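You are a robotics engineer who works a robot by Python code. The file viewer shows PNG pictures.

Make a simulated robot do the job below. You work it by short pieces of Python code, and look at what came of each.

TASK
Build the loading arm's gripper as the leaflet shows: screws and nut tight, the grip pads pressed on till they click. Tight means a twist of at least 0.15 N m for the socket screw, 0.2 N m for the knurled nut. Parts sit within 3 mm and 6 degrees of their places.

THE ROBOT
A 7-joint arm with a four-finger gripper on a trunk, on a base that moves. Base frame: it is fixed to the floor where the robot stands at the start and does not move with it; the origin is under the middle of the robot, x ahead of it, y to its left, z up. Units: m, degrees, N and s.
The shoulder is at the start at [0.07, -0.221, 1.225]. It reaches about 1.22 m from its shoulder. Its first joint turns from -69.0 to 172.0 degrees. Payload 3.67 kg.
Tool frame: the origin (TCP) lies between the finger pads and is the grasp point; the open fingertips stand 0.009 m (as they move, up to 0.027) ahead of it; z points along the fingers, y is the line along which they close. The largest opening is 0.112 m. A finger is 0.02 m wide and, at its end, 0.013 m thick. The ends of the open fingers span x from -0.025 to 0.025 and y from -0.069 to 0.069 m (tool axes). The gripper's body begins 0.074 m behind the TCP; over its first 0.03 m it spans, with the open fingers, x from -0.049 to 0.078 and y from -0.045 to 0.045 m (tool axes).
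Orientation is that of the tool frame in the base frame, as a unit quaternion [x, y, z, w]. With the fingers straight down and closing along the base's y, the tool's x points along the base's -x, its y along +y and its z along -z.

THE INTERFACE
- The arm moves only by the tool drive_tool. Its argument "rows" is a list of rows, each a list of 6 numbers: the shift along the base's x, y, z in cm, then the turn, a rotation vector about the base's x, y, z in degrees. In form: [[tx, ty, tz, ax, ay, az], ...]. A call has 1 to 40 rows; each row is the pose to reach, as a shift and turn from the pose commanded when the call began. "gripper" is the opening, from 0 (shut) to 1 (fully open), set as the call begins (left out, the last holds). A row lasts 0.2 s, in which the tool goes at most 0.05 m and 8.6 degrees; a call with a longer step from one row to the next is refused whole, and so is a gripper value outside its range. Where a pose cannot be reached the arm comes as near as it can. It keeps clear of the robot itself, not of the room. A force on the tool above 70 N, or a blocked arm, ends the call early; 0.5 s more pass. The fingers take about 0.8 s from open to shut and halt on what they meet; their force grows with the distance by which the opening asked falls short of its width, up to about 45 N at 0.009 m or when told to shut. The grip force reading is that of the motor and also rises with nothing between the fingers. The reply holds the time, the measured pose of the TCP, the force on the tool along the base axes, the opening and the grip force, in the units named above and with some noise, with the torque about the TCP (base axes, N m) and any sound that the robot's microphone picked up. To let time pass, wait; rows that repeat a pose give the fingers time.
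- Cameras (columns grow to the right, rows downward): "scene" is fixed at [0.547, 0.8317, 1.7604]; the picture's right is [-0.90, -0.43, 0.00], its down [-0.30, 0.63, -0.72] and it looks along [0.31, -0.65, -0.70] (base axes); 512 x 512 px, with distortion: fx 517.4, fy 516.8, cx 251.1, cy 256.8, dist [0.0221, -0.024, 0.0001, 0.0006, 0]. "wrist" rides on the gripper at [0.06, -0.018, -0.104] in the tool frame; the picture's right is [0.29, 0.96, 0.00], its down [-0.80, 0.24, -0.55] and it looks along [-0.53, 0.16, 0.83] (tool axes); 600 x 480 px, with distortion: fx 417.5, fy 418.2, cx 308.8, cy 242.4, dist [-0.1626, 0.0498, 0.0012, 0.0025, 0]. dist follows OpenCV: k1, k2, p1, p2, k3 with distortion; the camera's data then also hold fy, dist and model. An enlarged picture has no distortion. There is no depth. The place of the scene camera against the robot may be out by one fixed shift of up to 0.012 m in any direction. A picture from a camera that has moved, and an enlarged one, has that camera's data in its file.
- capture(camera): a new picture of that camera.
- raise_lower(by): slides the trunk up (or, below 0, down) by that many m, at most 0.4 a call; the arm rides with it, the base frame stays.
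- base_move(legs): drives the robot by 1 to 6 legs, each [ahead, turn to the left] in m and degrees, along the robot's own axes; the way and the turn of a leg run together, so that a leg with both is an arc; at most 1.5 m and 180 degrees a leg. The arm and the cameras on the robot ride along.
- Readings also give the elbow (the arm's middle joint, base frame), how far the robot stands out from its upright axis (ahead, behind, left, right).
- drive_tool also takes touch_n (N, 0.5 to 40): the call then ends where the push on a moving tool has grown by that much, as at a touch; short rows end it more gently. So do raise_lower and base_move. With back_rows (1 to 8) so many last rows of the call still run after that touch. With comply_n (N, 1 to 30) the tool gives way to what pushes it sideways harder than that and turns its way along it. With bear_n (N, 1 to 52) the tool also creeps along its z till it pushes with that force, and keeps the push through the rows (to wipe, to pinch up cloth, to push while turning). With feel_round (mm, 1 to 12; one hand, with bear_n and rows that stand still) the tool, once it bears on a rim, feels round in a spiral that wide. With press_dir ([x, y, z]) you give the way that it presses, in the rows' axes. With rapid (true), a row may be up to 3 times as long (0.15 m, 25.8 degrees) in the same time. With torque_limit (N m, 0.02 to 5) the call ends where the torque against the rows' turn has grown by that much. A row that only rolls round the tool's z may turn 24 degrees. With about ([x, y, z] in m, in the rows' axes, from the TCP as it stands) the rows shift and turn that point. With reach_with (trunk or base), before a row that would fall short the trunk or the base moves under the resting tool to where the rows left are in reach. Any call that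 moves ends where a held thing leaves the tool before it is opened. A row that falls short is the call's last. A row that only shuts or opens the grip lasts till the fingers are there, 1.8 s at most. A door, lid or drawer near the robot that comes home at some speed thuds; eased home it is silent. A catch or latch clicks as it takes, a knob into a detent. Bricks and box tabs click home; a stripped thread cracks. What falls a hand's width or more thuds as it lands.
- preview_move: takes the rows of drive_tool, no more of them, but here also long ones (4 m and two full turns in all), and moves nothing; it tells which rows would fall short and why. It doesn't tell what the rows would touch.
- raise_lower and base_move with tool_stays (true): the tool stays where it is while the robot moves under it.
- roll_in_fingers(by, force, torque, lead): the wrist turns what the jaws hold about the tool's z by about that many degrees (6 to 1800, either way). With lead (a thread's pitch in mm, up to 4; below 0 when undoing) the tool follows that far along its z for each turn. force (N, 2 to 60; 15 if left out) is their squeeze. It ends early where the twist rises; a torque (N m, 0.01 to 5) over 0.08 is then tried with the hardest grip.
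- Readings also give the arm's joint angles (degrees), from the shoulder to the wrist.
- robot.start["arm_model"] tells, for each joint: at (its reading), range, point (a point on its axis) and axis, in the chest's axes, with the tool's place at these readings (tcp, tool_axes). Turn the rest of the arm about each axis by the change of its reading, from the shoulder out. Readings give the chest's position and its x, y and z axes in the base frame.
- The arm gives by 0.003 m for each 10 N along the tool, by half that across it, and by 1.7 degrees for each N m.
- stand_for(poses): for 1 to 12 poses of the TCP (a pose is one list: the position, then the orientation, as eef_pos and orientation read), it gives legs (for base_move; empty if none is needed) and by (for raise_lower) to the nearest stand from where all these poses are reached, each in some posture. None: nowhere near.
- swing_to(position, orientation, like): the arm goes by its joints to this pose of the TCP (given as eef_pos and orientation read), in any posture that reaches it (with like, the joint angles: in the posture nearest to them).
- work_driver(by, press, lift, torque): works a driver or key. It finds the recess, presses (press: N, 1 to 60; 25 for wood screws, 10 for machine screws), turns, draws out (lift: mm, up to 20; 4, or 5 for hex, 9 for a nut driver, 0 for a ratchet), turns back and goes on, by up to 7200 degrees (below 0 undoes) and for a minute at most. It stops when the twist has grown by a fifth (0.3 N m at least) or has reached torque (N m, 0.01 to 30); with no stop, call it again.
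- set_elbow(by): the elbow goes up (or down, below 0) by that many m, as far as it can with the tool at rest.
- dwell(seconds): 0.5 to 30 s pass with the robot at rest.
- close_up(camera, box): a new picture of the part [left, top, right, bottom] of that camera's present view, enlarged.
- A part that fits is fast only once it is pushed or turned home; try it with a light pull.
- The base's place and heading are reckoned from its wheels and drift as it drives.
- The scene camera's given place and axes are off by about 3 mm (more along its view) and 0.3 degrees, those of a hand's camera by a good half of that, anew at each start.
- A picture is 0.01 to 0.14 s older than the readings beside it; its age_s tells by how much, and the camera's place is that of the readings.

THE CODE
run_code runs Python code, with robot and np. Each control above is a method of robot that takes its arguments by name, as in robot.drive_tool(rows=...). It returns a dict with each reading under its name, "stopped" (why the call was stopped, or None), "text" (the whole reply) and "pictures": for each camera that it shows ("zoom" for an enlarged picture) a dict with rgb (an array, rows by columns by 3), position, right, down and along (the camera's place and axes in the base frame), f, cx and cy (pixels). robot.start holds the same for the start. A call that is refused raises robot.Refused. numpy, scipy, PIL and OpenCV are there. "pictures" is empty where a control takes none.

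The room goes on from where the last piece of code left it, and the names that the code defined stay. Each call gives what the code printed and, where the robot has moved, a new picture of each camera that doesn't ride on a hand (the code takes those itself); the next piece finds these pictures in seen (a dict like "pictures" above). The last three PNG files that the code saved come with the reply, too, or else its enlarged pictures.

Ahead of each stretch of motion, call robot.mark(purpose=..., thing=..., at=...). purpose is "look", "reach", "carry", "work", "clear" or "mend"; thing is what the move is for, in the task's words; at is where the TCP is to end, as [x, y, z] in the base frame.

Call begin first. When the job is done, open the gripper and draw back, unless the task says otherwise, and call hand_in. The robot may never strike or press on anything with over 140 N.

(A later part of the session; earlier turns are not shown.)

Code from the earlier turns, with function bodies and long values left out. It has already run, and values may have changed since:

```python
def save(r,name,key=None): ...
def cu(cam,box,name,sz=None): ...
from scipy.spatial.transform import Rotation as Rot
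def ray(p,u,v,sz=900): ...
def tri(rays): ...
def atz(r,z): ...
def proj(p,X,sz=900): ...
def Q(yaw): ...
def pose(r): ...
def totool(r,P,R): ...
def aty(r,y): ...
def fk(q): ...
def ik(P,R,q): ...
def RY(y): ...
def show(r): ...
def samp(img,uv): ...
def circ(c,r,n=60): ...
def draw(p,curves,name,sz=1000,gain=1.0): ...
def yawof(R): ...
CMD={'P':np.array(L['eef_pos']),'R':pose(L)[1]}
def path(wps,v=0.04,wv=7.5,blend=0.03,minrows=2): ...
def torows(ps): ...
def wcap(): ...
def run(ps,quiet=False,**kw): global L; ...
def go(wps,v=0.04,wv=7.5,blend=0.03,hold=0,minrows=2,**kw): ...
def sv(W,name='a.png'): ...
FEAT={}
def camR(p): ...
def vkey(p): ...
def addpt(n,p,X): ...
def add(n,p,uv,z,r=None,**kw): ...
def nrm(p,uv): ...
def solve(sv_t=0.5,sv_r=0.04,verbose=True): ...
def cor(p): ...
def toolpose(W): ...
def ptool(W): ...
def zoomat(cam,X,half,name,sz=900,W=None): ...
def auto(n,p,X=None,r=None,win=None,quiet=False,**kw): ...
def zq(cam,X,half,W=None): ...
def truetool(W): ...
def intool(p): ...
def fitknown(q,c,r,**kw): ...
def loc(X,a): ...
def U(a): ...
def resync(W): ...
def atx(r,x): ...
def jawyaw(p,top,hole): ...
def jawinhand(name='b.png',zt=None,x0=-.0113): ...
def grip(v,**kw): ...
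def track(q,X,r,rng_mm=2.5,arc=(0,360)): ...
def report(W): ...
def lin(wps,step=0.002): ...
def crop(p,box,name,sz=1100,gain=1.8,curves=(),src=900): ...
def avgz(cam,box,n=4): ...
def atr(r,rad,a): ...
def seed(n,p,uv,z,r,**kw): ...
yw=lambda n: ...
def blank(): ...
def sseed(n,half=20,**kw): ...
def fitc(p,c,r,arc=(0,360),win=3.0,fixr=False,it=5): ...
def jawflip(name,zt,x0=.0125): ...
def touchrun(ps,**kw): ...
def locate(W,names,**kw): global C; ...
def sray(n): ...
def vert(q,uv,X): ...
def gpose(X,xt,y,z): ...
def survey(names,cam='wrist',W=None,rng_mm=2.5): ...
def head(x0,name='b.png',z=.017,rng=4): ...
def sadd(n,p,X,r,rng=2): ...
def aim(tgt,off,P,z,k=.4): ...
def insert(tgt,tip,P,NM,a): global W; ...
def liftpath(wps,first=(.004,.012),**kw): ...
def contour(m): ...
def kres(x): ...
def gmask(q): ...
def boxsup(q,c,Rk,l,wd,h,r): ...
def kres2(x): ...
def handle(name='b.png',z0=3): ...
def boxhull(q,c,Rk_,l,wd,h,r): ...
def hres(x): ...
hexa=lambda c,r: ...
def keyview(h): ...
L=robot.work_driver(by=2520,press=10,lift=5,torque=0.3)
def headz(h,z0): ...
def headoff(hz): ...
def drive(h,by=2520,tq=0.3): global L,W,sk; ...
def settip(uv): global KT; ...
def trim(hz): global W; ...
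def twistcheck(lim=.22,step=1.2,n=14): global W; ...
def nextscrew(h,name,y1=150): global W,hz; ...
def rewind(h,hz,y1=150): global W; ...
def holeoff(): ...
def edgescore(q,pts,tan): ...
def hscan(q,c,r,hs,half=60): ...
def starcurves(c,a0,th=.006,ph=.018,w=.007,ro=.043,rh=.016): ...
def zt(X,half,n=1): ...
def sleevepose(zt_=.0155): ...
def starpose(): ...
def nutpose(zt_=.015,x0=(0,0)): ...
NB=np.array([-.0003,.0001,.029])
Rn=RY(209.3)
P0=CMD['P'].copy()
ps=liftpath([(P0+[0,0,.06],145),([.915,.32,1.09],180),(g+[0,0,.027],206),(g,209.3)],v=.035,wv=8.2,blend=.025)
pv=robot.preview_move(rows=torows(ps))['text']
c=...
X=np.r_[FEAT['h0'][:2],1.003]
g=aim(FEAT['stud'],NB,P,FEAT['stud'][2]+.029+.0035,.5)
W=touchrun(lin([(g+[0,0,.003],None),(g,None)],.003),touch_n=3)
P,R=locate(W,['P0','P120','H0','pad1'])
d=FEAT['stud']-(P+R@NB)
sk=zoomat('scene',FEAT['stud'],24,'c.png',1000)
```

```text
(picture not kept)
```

```python
g=aim(FEAT['stud'],NB,P,CMD['P'][2]-.0012,.6)
W=touchrun(lin([(g,None),(np.r_[g[:2],1.047],None)],.0012),touch_n=3.5)
P,R=locate(W,['P0','P120','pad1'])
d=FEAT['stud']-(P+R@NB);print('stud - bore',d*1000)
c=nutpose()
sk=zoomat('scene',FEAT['stud'],24,'c.png',1000);draw(cor(sk),[],'c.png',1000,1.5);sv(W,'b.png')
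```

```text
t 619.1 stop stopped in row 8: the force on the tool changed by as much as was asked; the commanded pose now lies on the row's line, as far along as the tool got pos [0.891, 0.2108, 1.0511] rot [-150.57    0.03    0.11] F [0.2, -0.7, 0.0] M [-0.02, 0.03, 0.03] open 0.0231 gf 44.7 q [152.6, 49.7, 15.2, 121.1, -65.4, -58.4, -149.9]
   > joints allow a turn about the tool's z of: [340.0, -20.0]
   > stopped in row 8: the force on the tool changed by as much as was asked; the commanded pose now lies on the row's line, as far along as the tool got
   cmd [0.8902 0.2112 1.047 ] meas-cmd [ 0.8105 -0.388   4.1   ] cam in cmd tool [  60.84    -16.4414 -108.6   ]
   cmd now [0.8902 0.2112 1.0513]
   P0 [ 0.52 -0.35] d 8.99 e 0.012 
   P120 [ 0.43 -0.42] d 9.04 e 0.011 
   pad1 [ 0.09 -0.2 ] d 16.02 e 0.019 
scene [ 9.6336 -2.6266 -8.2418 -0.2487 -0.0299  0.0554] mount(tool) [-0.3159 -0.8282 -1.1373] [ 0.0548 -0.0235  0.0098] pads [ 0.1662  0.0342  0.0215 -0.0865] rms 0.02605037911382732 0.1361635487606597
true tool [ 891.01  210.86 1051.49] [-150.61    0.11    0.16] -cmd [ 0.83 -0.32  0.16]
stud - bore [-0.3971 -0.2736  1.9508]
bore [-0.3811  0.0969 15.    ] 9.99 0.007 rim [-0.3886  0.0915 15.    ] 25.34 1.0 bottom [-0.5259  0.0339 28.5   ] 1.0
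at 619 s; pictures: scene, a.png, c.png, b.png
```

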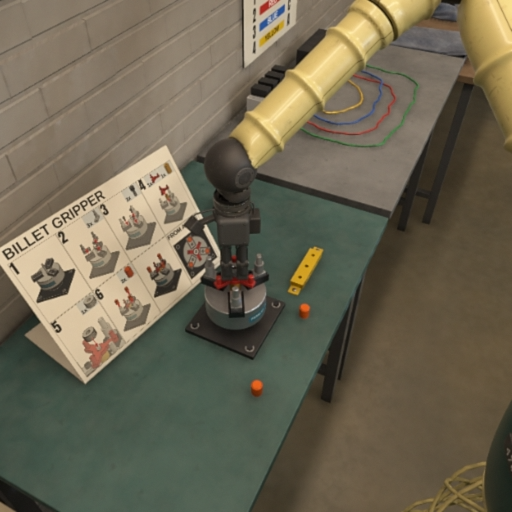

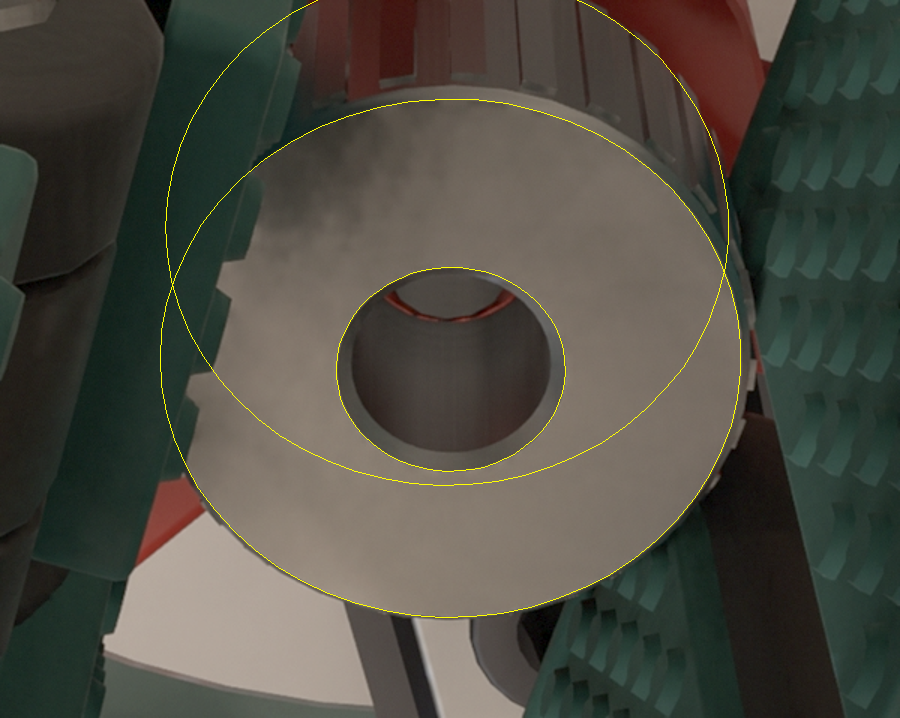

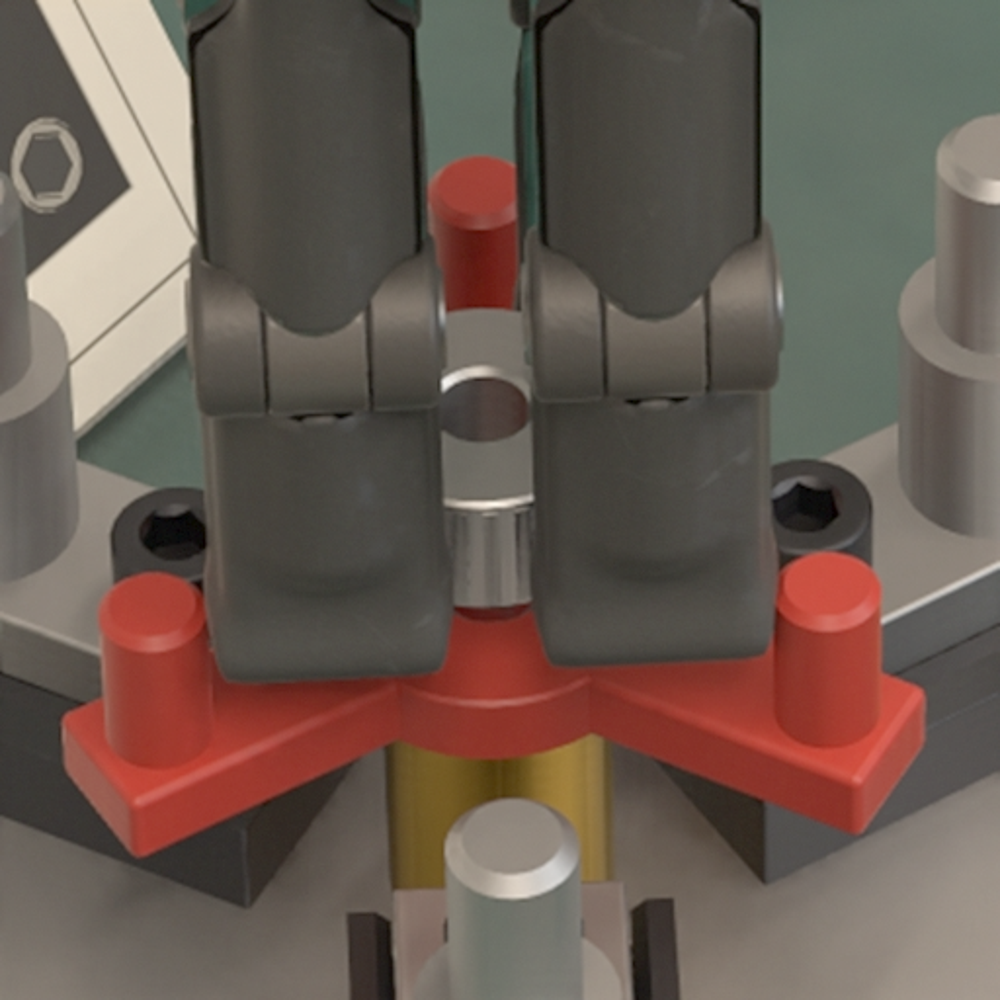

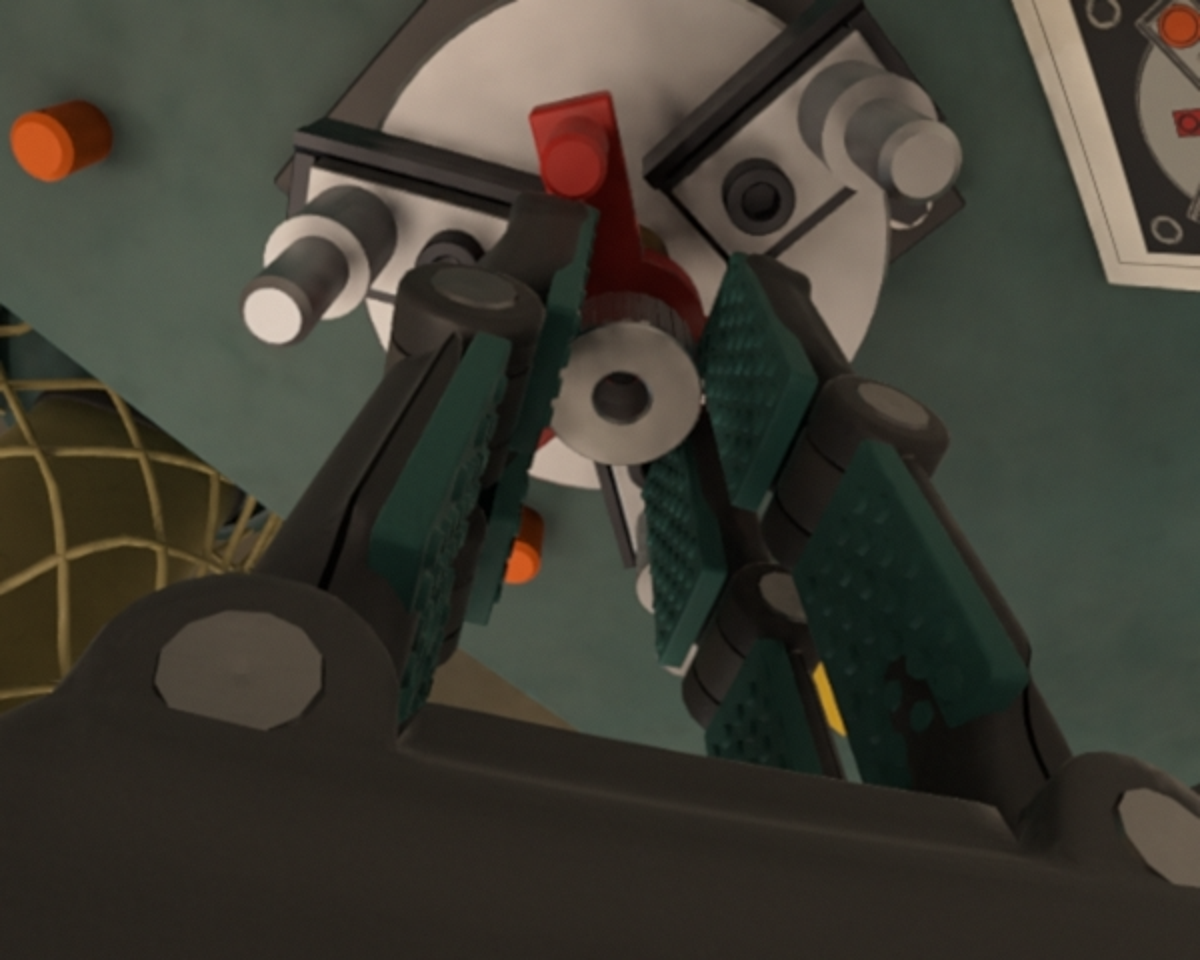

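```python
robot.mark(purpose='work',thing='knurled nut',at=[.8904,.2105,1.043])
NXY=np.array([.8898,.2110])
def rollrows(deg,vmax=20,dz=0,xy=None,R0_=None):
    P0=CMD['P'].copy();R0_=CMD['R'] if R0_ is None else R0_;n=max(1,int(np.ceil(abs(deg)/vmax)))
    while True:
        wt=np.minimum(1,np.minimum(np.arange(n)+1,n-np.arange(n))/2.5)
        if abs(deg)*wt.max()/wt.sum()<=vmax: break
        n+=1
    s=np.cumsum(wt)/wt.sum()
    return [(np.r_[P0[:2] if xy is None else xy,P0[2]+dz*k],Rot.from_euler('z',-deg*k,degrees=True).as_matrix()@R0_) for k in s]
def torows(ps):
    out=[];prev=np.zeros(3)
    for P_,R_ in ps:
        rv=Rot.from_matrix(R_@CMD['R'].T).as_rotvec(degrees=True);a=np.linalg.norm(rv)
        if a>1e-6:
            alt=rv*(a-360)/a
            if np.linalg.norm(alt-prev)<np.linalg.norm(rv-prev): rv=alt
        prev=rv;out.append([round(float(x),4) for x in np.r_[(P_-CMD['P'])*100,rv]])
    return out
ps=rollrows(240,16,xy=NXY);print(torows(ps))
W=run(ps,bear_n=4,torque_limit=.15);ptool(W)
c=nutpose()
sk=zoomat('scene',FEAT['stud'],28,'c.png',1000);draw(cor(sk),[],'c.png',1000,1.5);sv(W,'b.png')
```

```text
[[-0.0389, -0.0188, 0.0, 0.0, 0.0, -6.2338], [-0.0389, -0.0188, 0.0, 0.0, 0.0, -18.7013], [-0.0389, -0.0188, 0.0, 0.0, 0.0, -34.2857], [-0.0389, -0.0188, 0.0, 0.0, 0.0, -49.8701], [-0.0389, -0.0188, 0.0, 0.0, 0.0, -65.4545], [-0.0389, -0.0188, 0.0, 0.0, 0.0, -81.039], [-0.0389, -0.0188, 0.0, -0.0, -0.0, -96.6234], [-0.0389, -0.0188, 0.0, -0.0, -0.0, -112.2078], [-0.0389, -0.0188, 0.0, -0.0, -0.0, -127.7922], [-0.0389, -0.0188, 0.0, -0.0, -0.0, -143.3766], [-0.0389, -0.0188, 0.0, -0.0, -0.0, -158.961], [-0.0389, -0.0188, 0.0, -0.0, -0.0, -174.5455], [-0.0389, -0.0188, 0.0, -0.0, -0.0, -190.1299], [-0.0389, -0.0188, 0.0, -0.0, -0.0, -205.7143], [-0.0389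, -0.0188, 0.0, -0.0, -0.0, -221.2987], [-0.0389, -0.0188, 0.0, -0.0, -0.0, -233.7662], [-0.0389, -0.0188, 0.0, -0.0, -0.0, -240.0]]
t 623.1 stop None pos [0.891, 0.2109, 1.0457] rot [-30.96  -0.11  -0.03] F [-1.3, 1.4, 3.7] M [0.02, 0.04, 0.02] open 0.0231 gf 44.9 q [151.2, 2.6, -17.4, 121.3, 12.0, -30.7, 24.2]
   > joints allow a turn about the tool's z of: [90.0, -260.0]
   cmd [0.8898 0.211  1.0513] meas-cmd [ 1.2    -0.1    -5.6343] cam in cmd tool [ 59.8028 -18.7612 -98.3657]
   tool by cam [ 889.8  210.1 1045.8] [-30.8   -0.12  -0.04] -cmd [-0.  -0.9 -5.5]
bore [-0.3277  0.0648 15.    ] 9.98 0.013 rim [-0.3221  0.0592 15.    ] 25.29 1.0 bottom [-0.3614  0.2802 28.5   ] 1.0
at 623 s; pictures: scene, a.png, c.png, b.png
```

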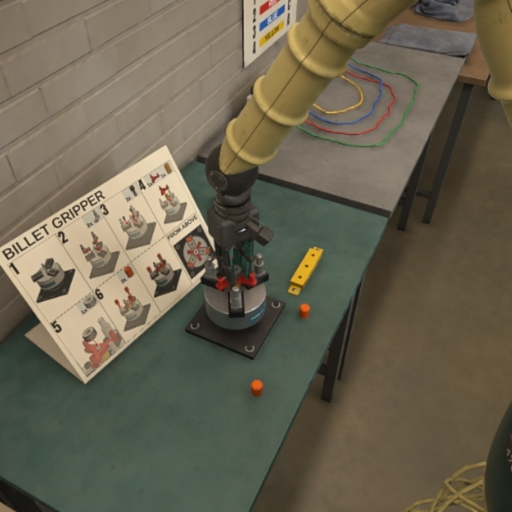

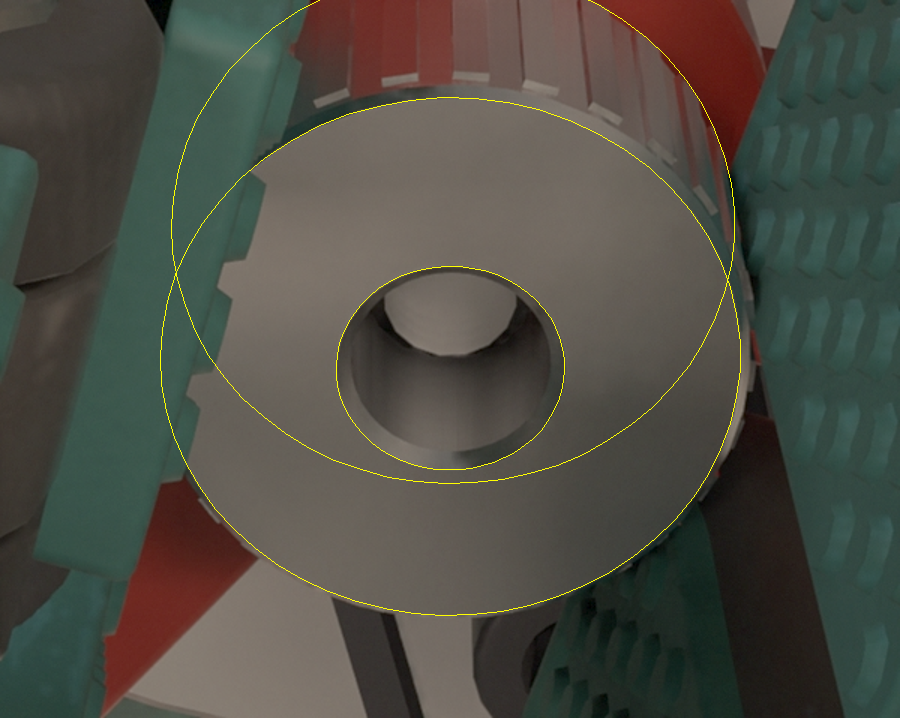

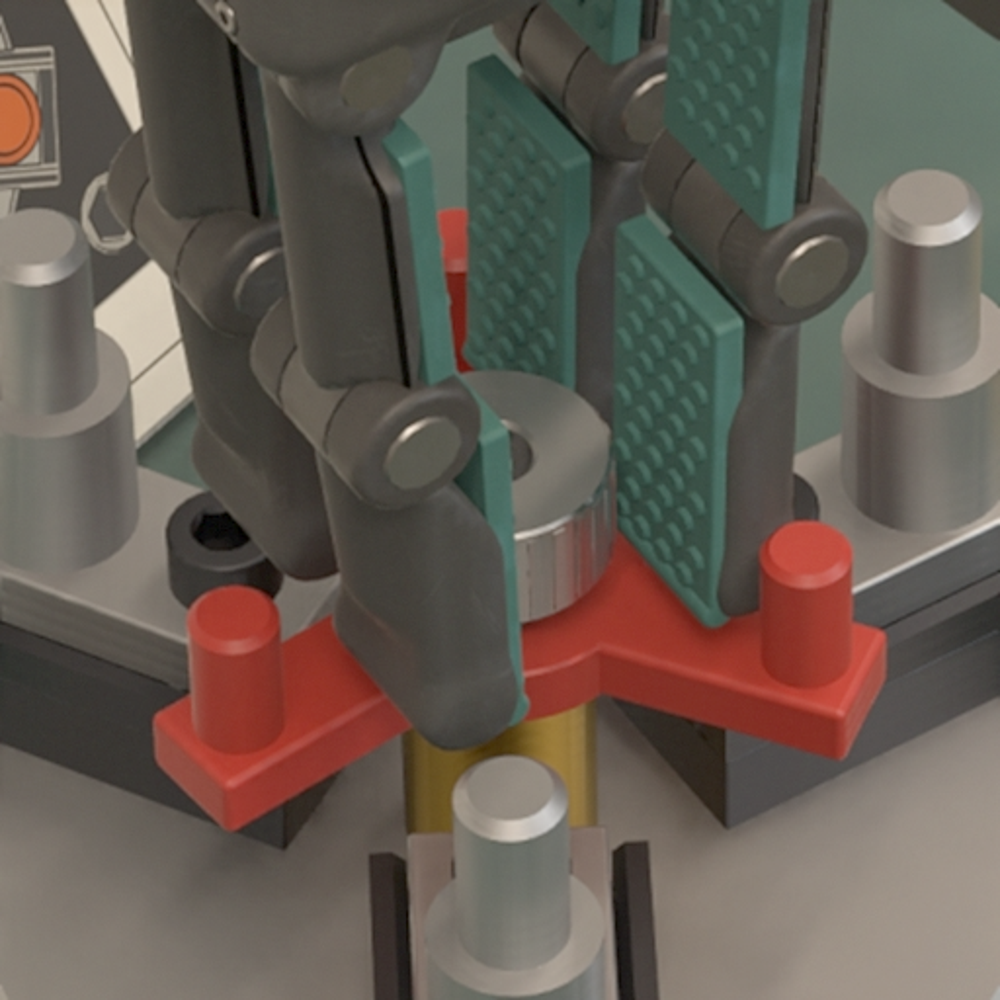

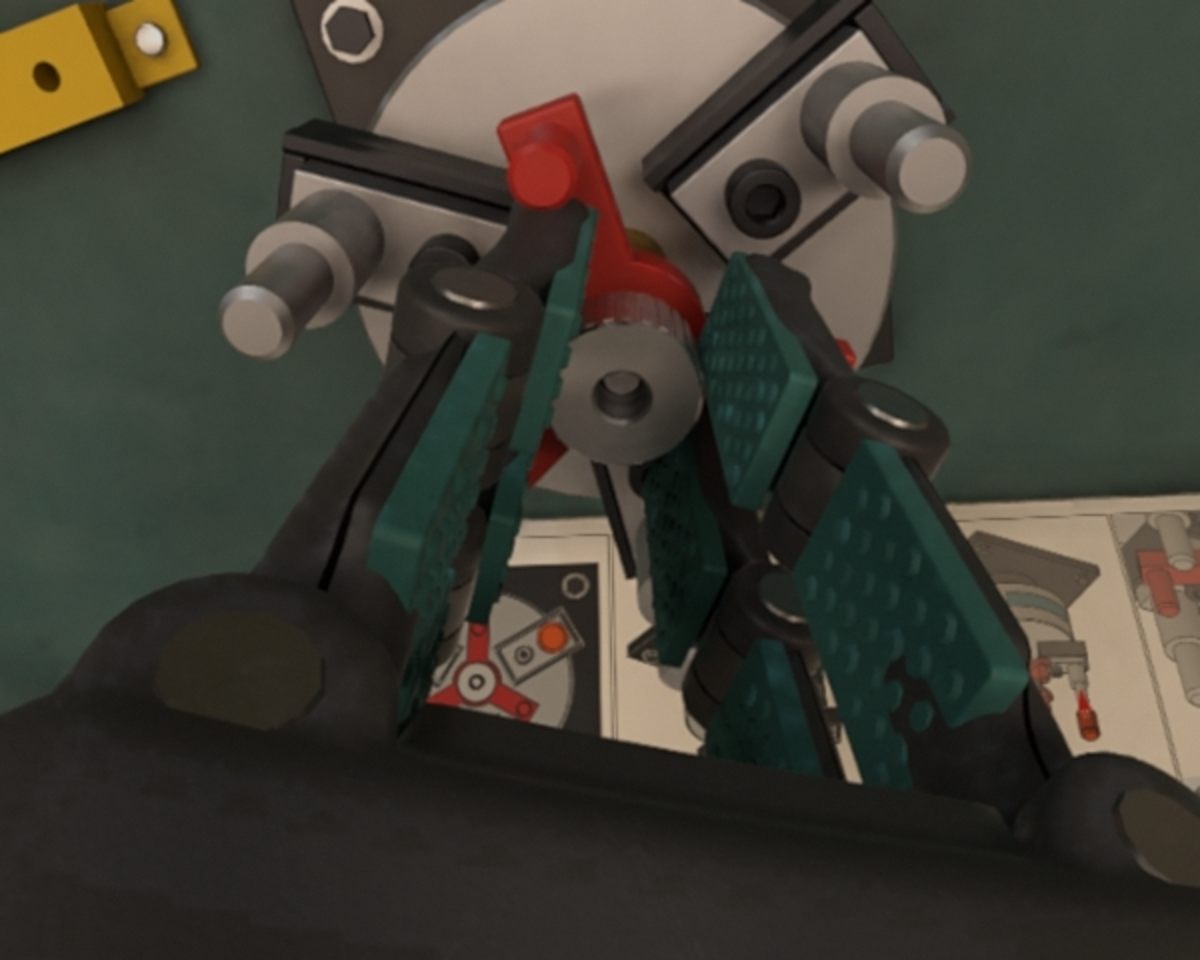

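```python
def nutstate(marks):
    P,R=locate(W,marks,rng_mm=3)
    X=np.r_[FEAT['stud'][:2],P[2]-.015];q=cor(zq('wrist',X,60,W));c,r,e=track(q,X,.005,3);o=q['position']
    k=np.dot(FEAT['stud'][:2]-o[:2],(c-o)[:2])/np.dot((c-o)[:2],(c-o)[:2]);cv=o+k*(c-o);cs=o+(c-o)*.004995/r
    print('nut top on axis',cv*1000,'by size',cs*1000,e,'in tool',R.T@(cs-P)*1000)
    X=P+R@np.array([.03,-.019,0]);X[2]=1.030;q2=cor(zq('wrist',X,60,W));c2,r2,e2=track(q2,X,.005,6);pz=o+(c2-o)*.005/r2
    a=np.degrees(np.arctan2(*(c2-FEAT['stud'])[1::-1]));print('pin',c2*1000,round(r2*2000,2),round(e2,3),'z by size',pz[2]*1000,'r',np.linalg.norm((c2-FEAT['stud'])[:2])*1000,'angle',a,'off its place',(a-59.15+60)%120-60,'rel. to hand',(a-yawof(R)-210+180)%360-180)
    draw(cor(W),[circ(c,r),circ(c2,r2)],'b.png',1200,1.3);return P,R,cs,a
P,R,nt,sa=nutstate(['P240','P120','H120','wNR'])
q=cor(sk);pins=[]
for uv in((233,622),(805,553)):
    c_,r_,e_=track(q,atz(ray(q,*uv,1000),1.030),.005,2);pins.append(c_);print(c_*1000,r_*2000,e_,np.degrees(np.arctan2(*(c_-FEAT['stud'])[1::-1])),np.linalg.norm((c_-FEAT['stud'])[:2])*1000)
print('star angle by two pins',np.degrees(np.arctan2(*(pins[0]-pins[1])[1::-1]))+30);blank()
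```

```text
P240 [-0.59 -0.16] d 8.99 e 0.011 
   P120 [-0.57 -0.48] d 8.99 e 0.009 
   H120 [ 0.01 -0.81] d 13.11 e 1.0 REJECTED
   wNR [-0.36 -0.21] d 17.88 e 0.05 
scene [ 9.5623 -2.6643 -8.2297 -0.2497 -0.0334  0.0573] mount(tool) [-0.316  -0.8166 -1.1413] [ 0.0567 -0.0263  0.0091] pads [ 0.1674  0.0348  0.0213 -0.0865] rms 0.025837051584171652 0.13658272889741244
true tool [ 890.22  210.41 1046.19] [-30.8   -0.1   -0.05] -cmd [ 0.42 -0.59 -5.15]
nut top on axis [ 890.3163  210.3474 1031.6631] by size [ 890.5967  210.2807 1031.1152] 0.00839717047730336 in tool [-0.3636  0.081  15.073 ]
pin [ 853.641   207.6008 1030.    ] 10.01 0.018 z by size 1030.0729843551162 r 36.8029040066421 angle -175.59544182710042 off its place 5.2545581728995785 rel. to hand 5.206973298551361
[ 904.8167  243.4436 1030.    ] 10.053177334951165 0.053728056144841725 66.31702290405083 36.052671670745106
[ 853.5484  208.1527 1030.    ] 10.018026786568514 0.030275482301514306 -176.4619476401974 36.85711609917082
star angle by two pins 64.5418253842482
at 623 s; pictures: b.png, z.png
```

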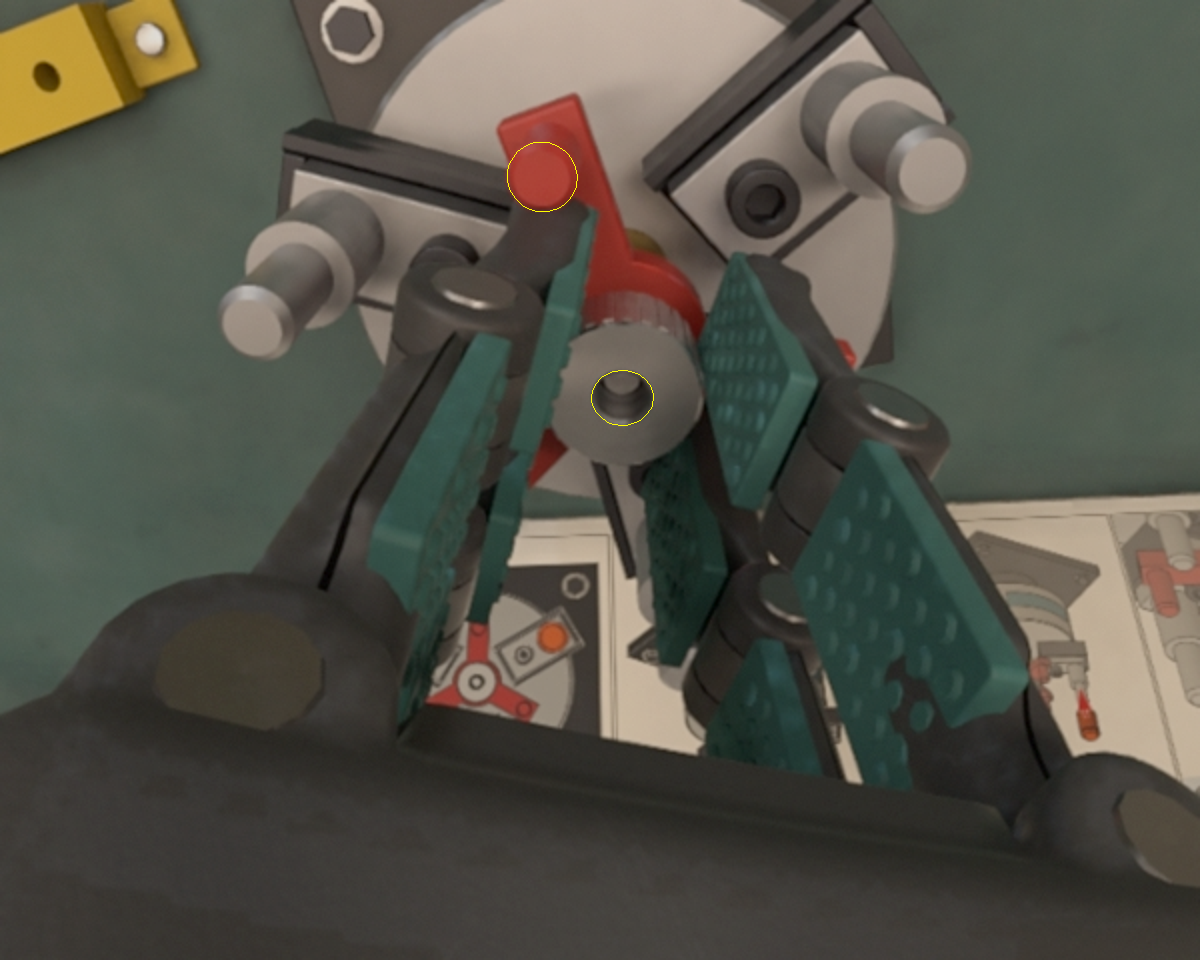

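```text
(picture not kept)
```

```python
CMD['P'][2]=1.0446
W=grip(.255)
P,R,nt,sa=nutstate(['P240','P120','wNR'])
W=run(rollrows(-240,23,dz=.0012))
P,R,nt,sa=nutstate(['P0','P120','pad1'])
sk=zoomat('scene',FEAT['stud'],28,'c.png',1000);draw(cor(sk),[],'c.png',1000,1.5);blank()
```

```text
t 624.1 stop None pos [0.8913, 0.2104, 1.0454] rot [-31.1   0.   -0. ] F [0.0, 0.3, -0.2] M [0.0, -0.03, 0.0] open 0.0281 gf 0.1 q [151.2, 2.6, -17.5, 121.3, 12.1, -30.8, 24.4]
   > mean force: [-0.51, 0.71, 0.11]
   > joints allow a turn about the tool's z of: [90.0, -260.0]
   cmd [0.8898 0.211  1.0446] meas-cmd [ 1.5 -0.6  0.8] cam in cmd tool [  59.647   -18.4361 -105.2   ]
   P240 [-0.56 -0.05] d 9.03 e 0.012 
   P120 [-0.53 -0.04] d 9.01 e 0.009 
   wNR [-0.44 -0.12] d 17.91 e 0.056 
scene [ 9.5172 -2.6035 -8.2818 -0.2455 -0.0335  0.0586] mount(tool) [-0.3242 -0.8086 -1.1373] [ 0.0592 -0.0275  0.0095] pads [ 0.1647  0.0349  0.0182 -0.0857] rms 0.025703671941830732 0.1366884792345667
true tool [ 890.49  209.92 1045.93] [-31.14  -0.1   -0.04] -cmd [ 0.69 -1.08  1.33]
nut top on axis [ 890.3091  210.3615 1031.6399] by size [ 890.559   210.3023 1031.1494] 0.008885900023338457 in tool [ 0.167   0.3566 14.7786]
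pin [ 853.6229  207.889  1030.    ] 10.0 0.019 z by size 1030.0488953195627 r 36.790266991120674 angle -176.0396344203371 off its place 4.810365579662886 rel. to hand 5.104020325095803
t 627.1 stop None pos [0.8917, 0.2111, 1.045] rot [-150.57   -0.11    0.03] F [0.0, -0.3, 0.0] M [0.04, 0.0, 0.0] open 0.0281 gf 0.2 q [152.6, 48.6, 14.0, 121.2, -64.9, -56.8, -150.2]
   > joints allow a turn about the tool's z of: [330.0, -20.0]
   cmd [0.8898 0.211  1.0458] meas-cmd [ 1.9  0.1 -0.8] cam in cmd tool [  60.2402  -18.2549 -103.9   ]
   P0 [-1.12  1.04] d 8.99 e 0.011 
   P120 [-1.04  0.9 ] d 9.03 e 0.01 
   pad1 [-1.33  0.81] d 16.0 e 0.02 
scene [ 9.5893 -2.6489 -8.2227 -0.2517 -0.03    0.0568] mount(tool) [-0.3237 -0.7904 -1.1556] [ 0.0643 -0.0288  0.0132] pads [ 0.1723  0.0358  0.0157 -0.086 ] rms 0.02555911514816702 0.1389539816840934
true tool [ 890.8   210.53 1045.86] [-150.6     0.07    0.09] -cmd [ 1.   -0.47  0.06]
nut top on axis [ 890.2737  210.4724 1031.7835] by size [ 889.9956  210.1806 1031.0198] 0.007374716732735895 in tool [-0.8675 -0.066  14.8432]
pin [ 911.4097  239.1903 1030.    ] 10.0 0.012 z by size 1029.9882688437478 r 35.660477748489335 angle 53.686154045937236 off its place -5.463845954062762 rel. to hand -5.717896326260416
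at 627 s; pictures: scene, b.png, c.png, z.png
```

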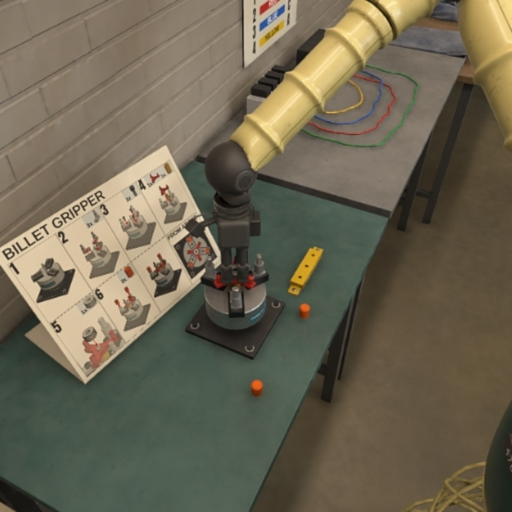

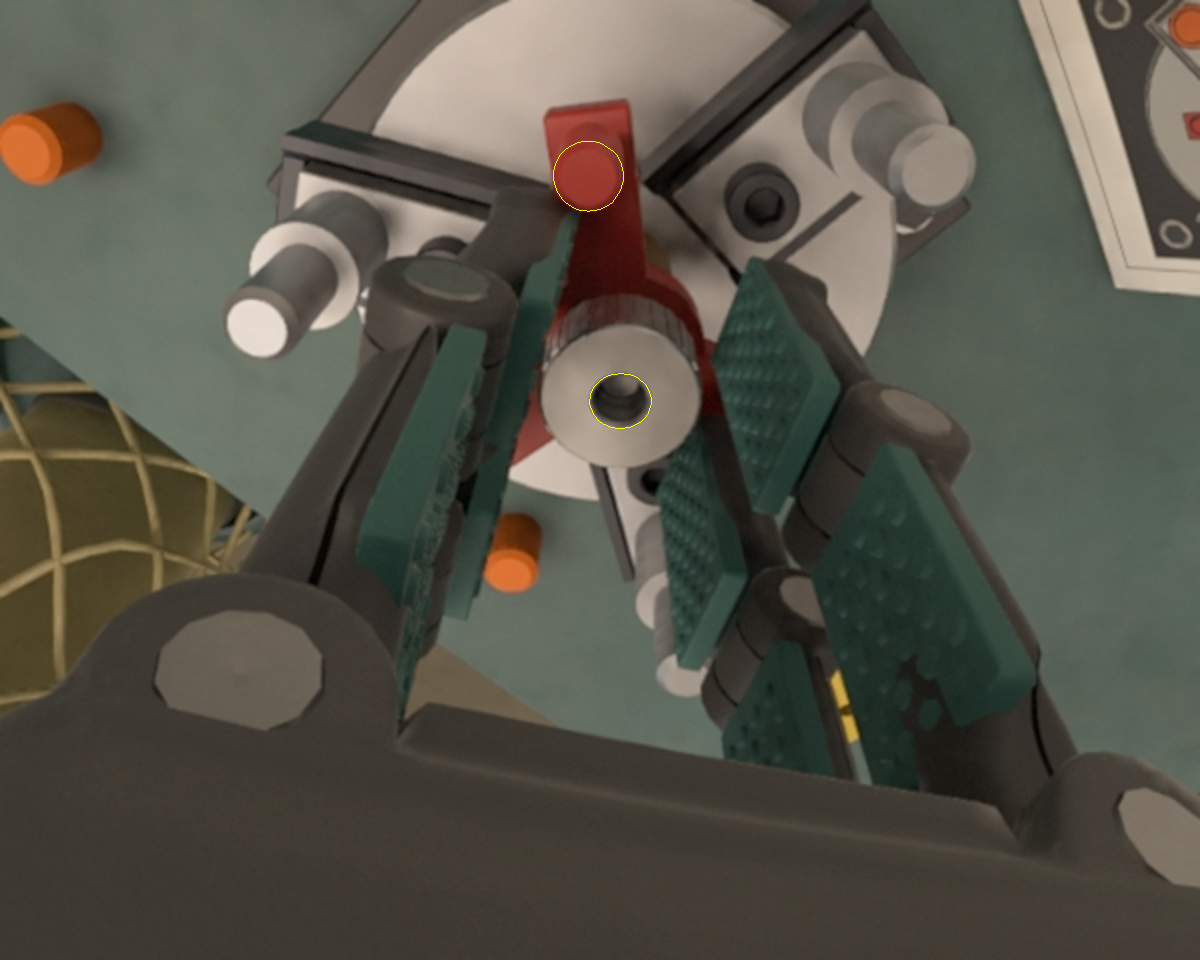

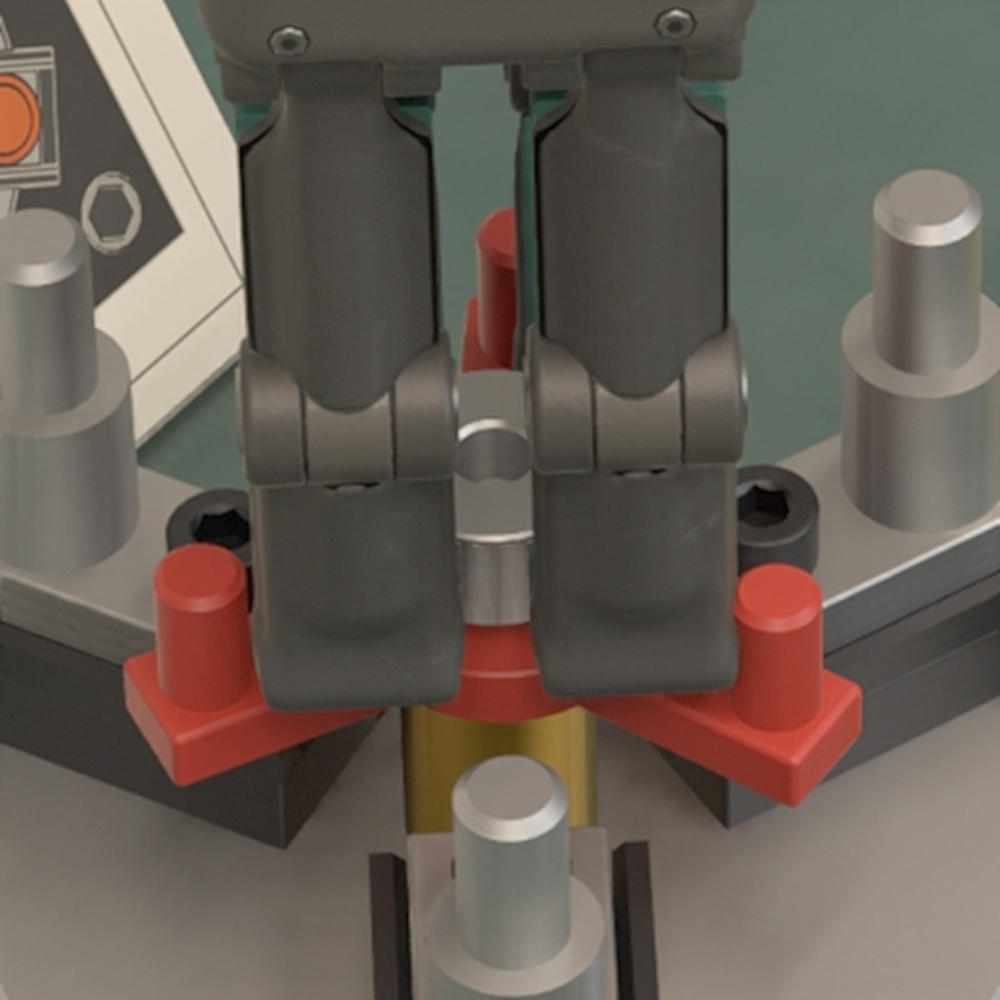

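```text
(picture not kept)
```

```python
NXY=np.array([.8896,.2110])
W=grip(.18)
W=run(rollrows(240,20,dz=-.0013,xy=NXY),torque_limit=.12)
P,R,nt,sa=nutstate(['P240','P120','wNR'])
sk=zoomat('scene',FEAT['stud'],28,'c.png',1000);draw(cor(sk),[],'c.png',1000,1.5);blank()
```

```text
t 627.7 stop None pos [0.8903, 0.211, 1.0453] rot [-150.57    0.     -0.  ] F [-0.6, -1.6, 0.2] M [0.0, 0.04, -0.04] open 0.0237 gf 12.4 q [152.6, 48.6, 13.9, 121.2, -64.9, -56.7, -150.2]
   > mean force: [-0.66, -1.08, -0.08]
   > joints allow a turn about the tool's z of: [330.0, -20.0]
   cmd [0.8898 0.211  1.0458] meas-cmd [ 0.5  0.  -0.5] cam in cmd tool [  59.7063  -18.3251 -103.6   ]
t 630.9 stop None pos [0.8909, 0.2108, 1.0444] rot [-30.85   0.08   0.14] F [2.6, -0.3, 1.0] M [0.11, -0.07, -0.03] open 0.0237 gf 11.9 q [151.2, 2.8, -17.3, 121.3, 11.6, -30.8, 24.6]
   > joints allow a turn about the tool's z of: [90.0, -260.0]
   cmd [0.8896 0.211  1.0445] meas-cmd [ 1.3 -0.2 -0.1] cam in cmd tool [  59.8136  -17.372  -104.2   ]
   P240 [-0.26  0.75] d 9.03 e 0.011 
   P120 [-0.22  0.82] d 9.02 e 0.009 
   wNR [-0.03  0.76] d 17.91 e 0.054 
scene [ 9.5462 -2.6086 -8.2904 -0.2485 -0.0316  0.0587] mount(tool) [-0.3411 -0.7823 -1.1385] [ 0.0671 -0.0309  0.013 ] pads [ 0.1625  0.035   0.0092 -0.0843] rms 0.02553821634944417 0.13815395986697965
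true tool [ 890.23  210.46 1044.6 ] [-30.96   0.06   0.01] -cmd [ 0.63 -0.54  0.1 ]
nut top on axis [ 890.2787  210.4199 1030.8281] by size [ 890.5224  210.3613 1030.3509] 0.007598527509227355 in tool [-0.3179  0.0691 14.2491]
pin [ 853.5971  207.7962 1030.    ] 10.01 0.013 z by size 1030.0811507601984 r 36.79308339393876 angle -175.82225813411938 off its place 5.027741865880614 rel. to hand 5.133868024318701
at 631 s; pictures: scene, b.png, c.png, z.png
```

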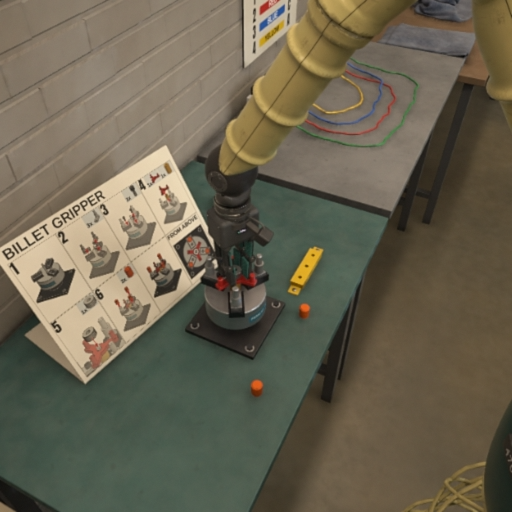

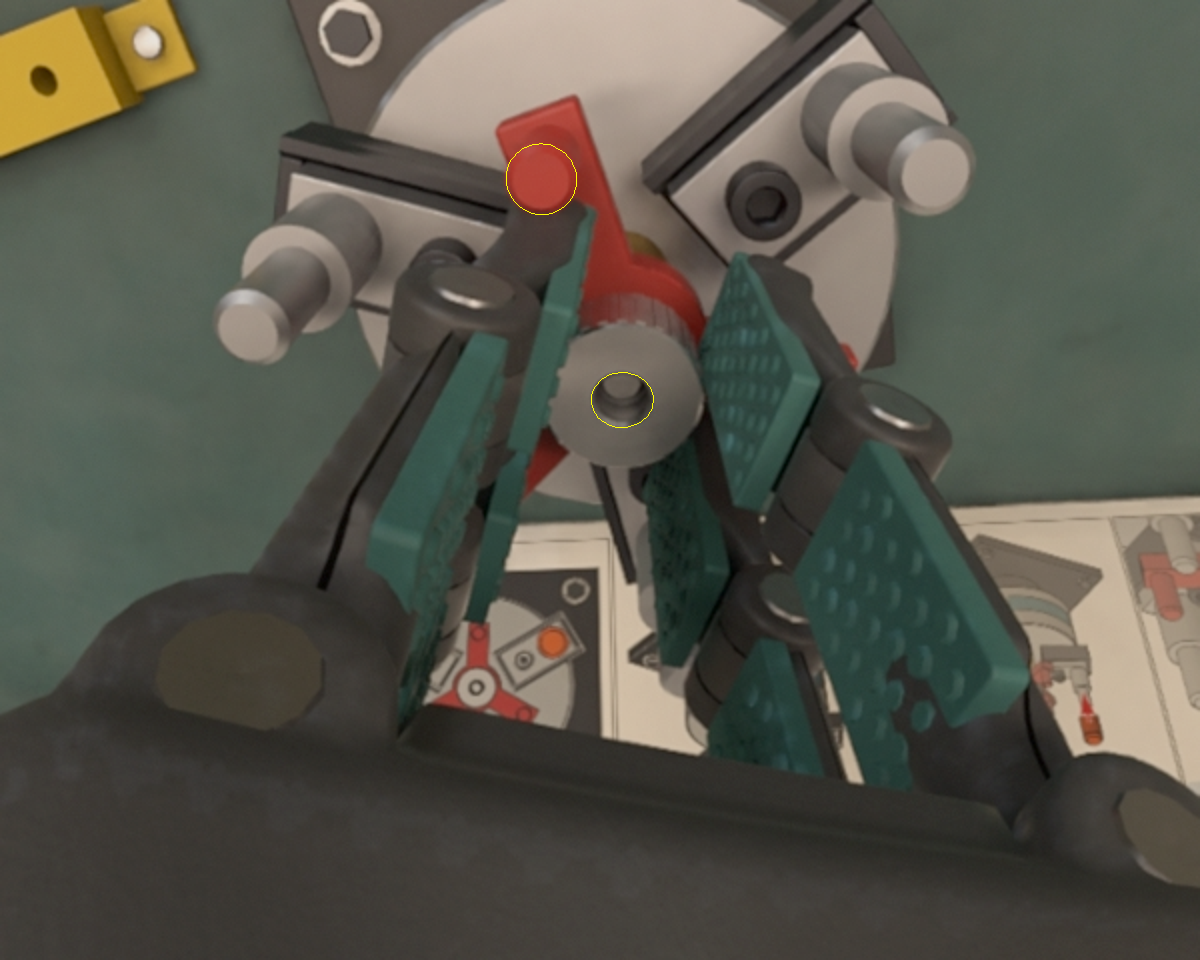

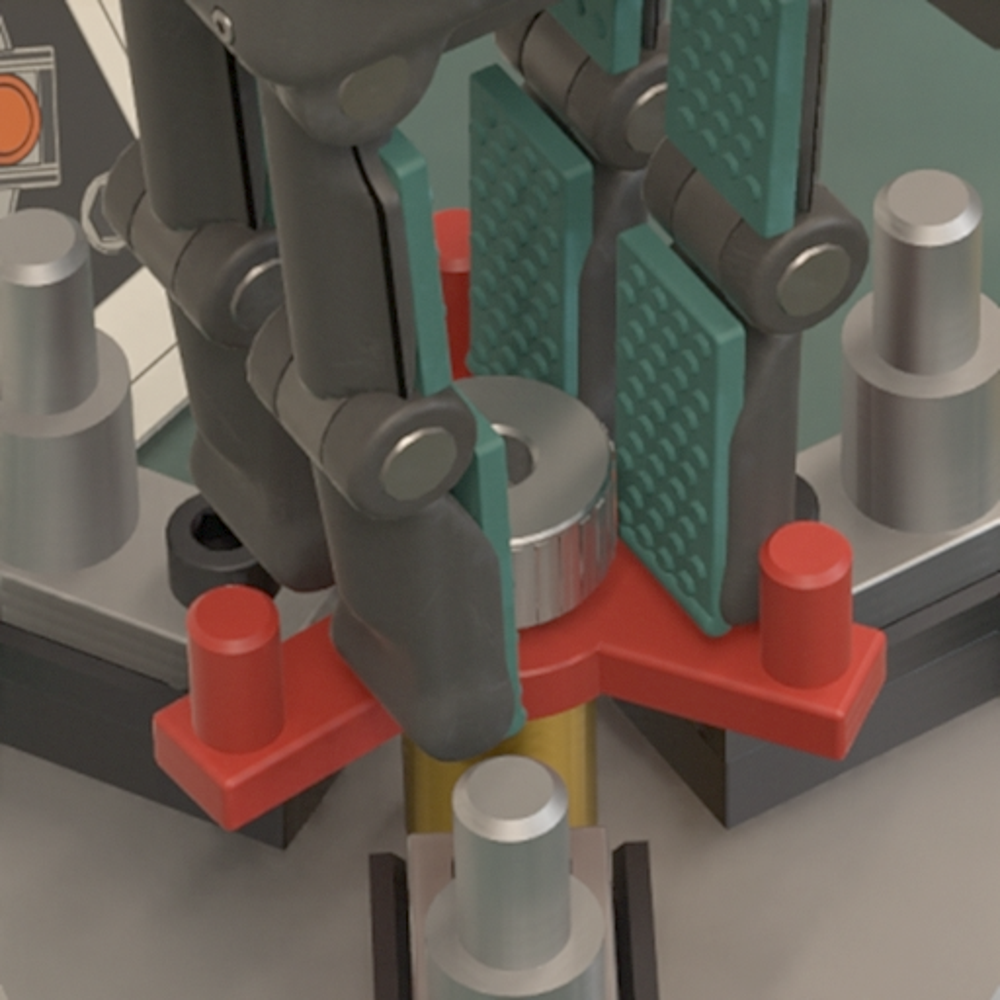

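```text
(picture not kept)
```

```python
def stroke(back=240,fwd=240,vmax=20,up=.0006,lim=.12,gv=.18):
    global W
    W=grip(.255,quiet=True)
    W=run(rollrows(-back,23,dz=up),quiet=True)
    if L['stopped']: show(L);return False
    W=grip(gv,quiet=True)
    W=run(rollrows(fwd,vmax,dz=-.00125*fwd/360),torque_limit=lim)
    return not L['stopped']
CMD['P'][:2]=NXY
for k in range(2):
    ok=stroke()
    P,R,nt,sa=nutstate(['P240','P120','wNR'])
    if not ok: break
sk=zoomat('scene',FEAT['stud'],28,'c.png',1000);draw(cor(sk),[],'c.png',1000,1.5);blank()
```

```text
t 638.6 stop None pos [0.8913, 0.2105, 1.0432] rot [-31.1    0.02   0.36] F [-0.2, 1.0, 0.7] M [-0.06, 0.07, -0.01] open 0.0232 gf 12.8 q [151.4, 3.6, -16.9, 121.3, 10.4, -30.7, 25.8]
   > joints allow a turn about the tool's z of: [90.0, -260.0]
   cmd [0.8896 0.211  1.0443] meas-cmd [ 1.7    -0.5    -1.0667] cam in cmd tool [  58.6017  -18.6296 -105.5333]
   P240 [ 0.46 -1.11] d 9.11 e 0.011 
   P120 [ 0.42 -0.24] d 9.1 e 0.01 
   wNR [ 0.31 -0.82] d 17.97 e 0.057 
scene [ 9.4955 -2.6161 -8.2591 -0.2471 -0.0339  0.0586] mount(tool) [-0.3338 -0.7822 -1.154 ] [ 0.0682 -0.031   0.0129] pads [ 0.1693  0.0361  0.016  -0.0854] rms 0.025462394676236334 0.1386369200869752
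true tool [ 890.29  210.3  1044.88] [-31.08  -0.     0.24] -cmd [ 0.69 -0.7   0.61]
nut top on axis [ 890.2676  210.3596 1030.0279] by size [ 890.4721  210.3118 1029.624 ] 0.013748727738898438 in tool [-0.1778  0.0505 15.2528]
pin [ 853.5954  207.6571 1030.    ] 10.01 0.013 z by size 1030.1548205725649 r 36.80271822845739 angle -175.6312093035736 off its place 5.218790696426396 rel. to hand 5.446897619268498
t 646.3 stop None pos [0.8906, 0.2109, 1.0435] rot [-30.85   0.1    0.5 ] F [2.9, 0.1, 0.2] M [0.03, 0.02, -0.01] open 0.0235 gf 13.1 q [151.5, 4.3, -16.4, 121.4, 8.9, -30.2, 27.0]
   > joints allow a turn about the tool's z of: [100.0, -260.0]
   cmd [0.8896 0.211  1.044 ] meas-cmd [ 1.     -0.1    -0.5333] cam in cmd tool [  58.3411  -17.8933 -104.2667]
   P240 [1.01 0.1 ] d 9.06 e 0.012 
   P120 [1.31 0.54] d 9.07 e 0.009 
   wNR [1.02 0.54] d 17.93 e 0.053 
scene [ 9.528  -2.7772 -8.1517 -0.2567 -0.0373  0.0586] mount(tool) [-0.3297 -0.7846 -1.1582] [ 0.0676 -0.0322  0.0104] pads [ 0.1705  0.0356  0.0205 -0.0859] rms 0.025617276667812935 0.13798587364757553
true tool [ 890.21  210.28 1043.84] [-30.87  -0.06   0.26] -cmd [ 0.61 -0.72 -0.2 ]
nut top on axis [ 890.2849  210.3575 1029.2526] by size [ 890.503   210.3077 1028.8249] 0.01365250196937659 in tool [-0.2581  0.1039 15.0121]
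pin [ 853.6362  207.6465 1030.    ] 10.01 0.018 z by size 1030.123755803138 r 36.78094031695442 angle -175.60732633859362 off its place 5.242673661406371 rel. to hand 5.261419463896971
at 646 s; pictures: scene, b.png, c.png, z.png
```

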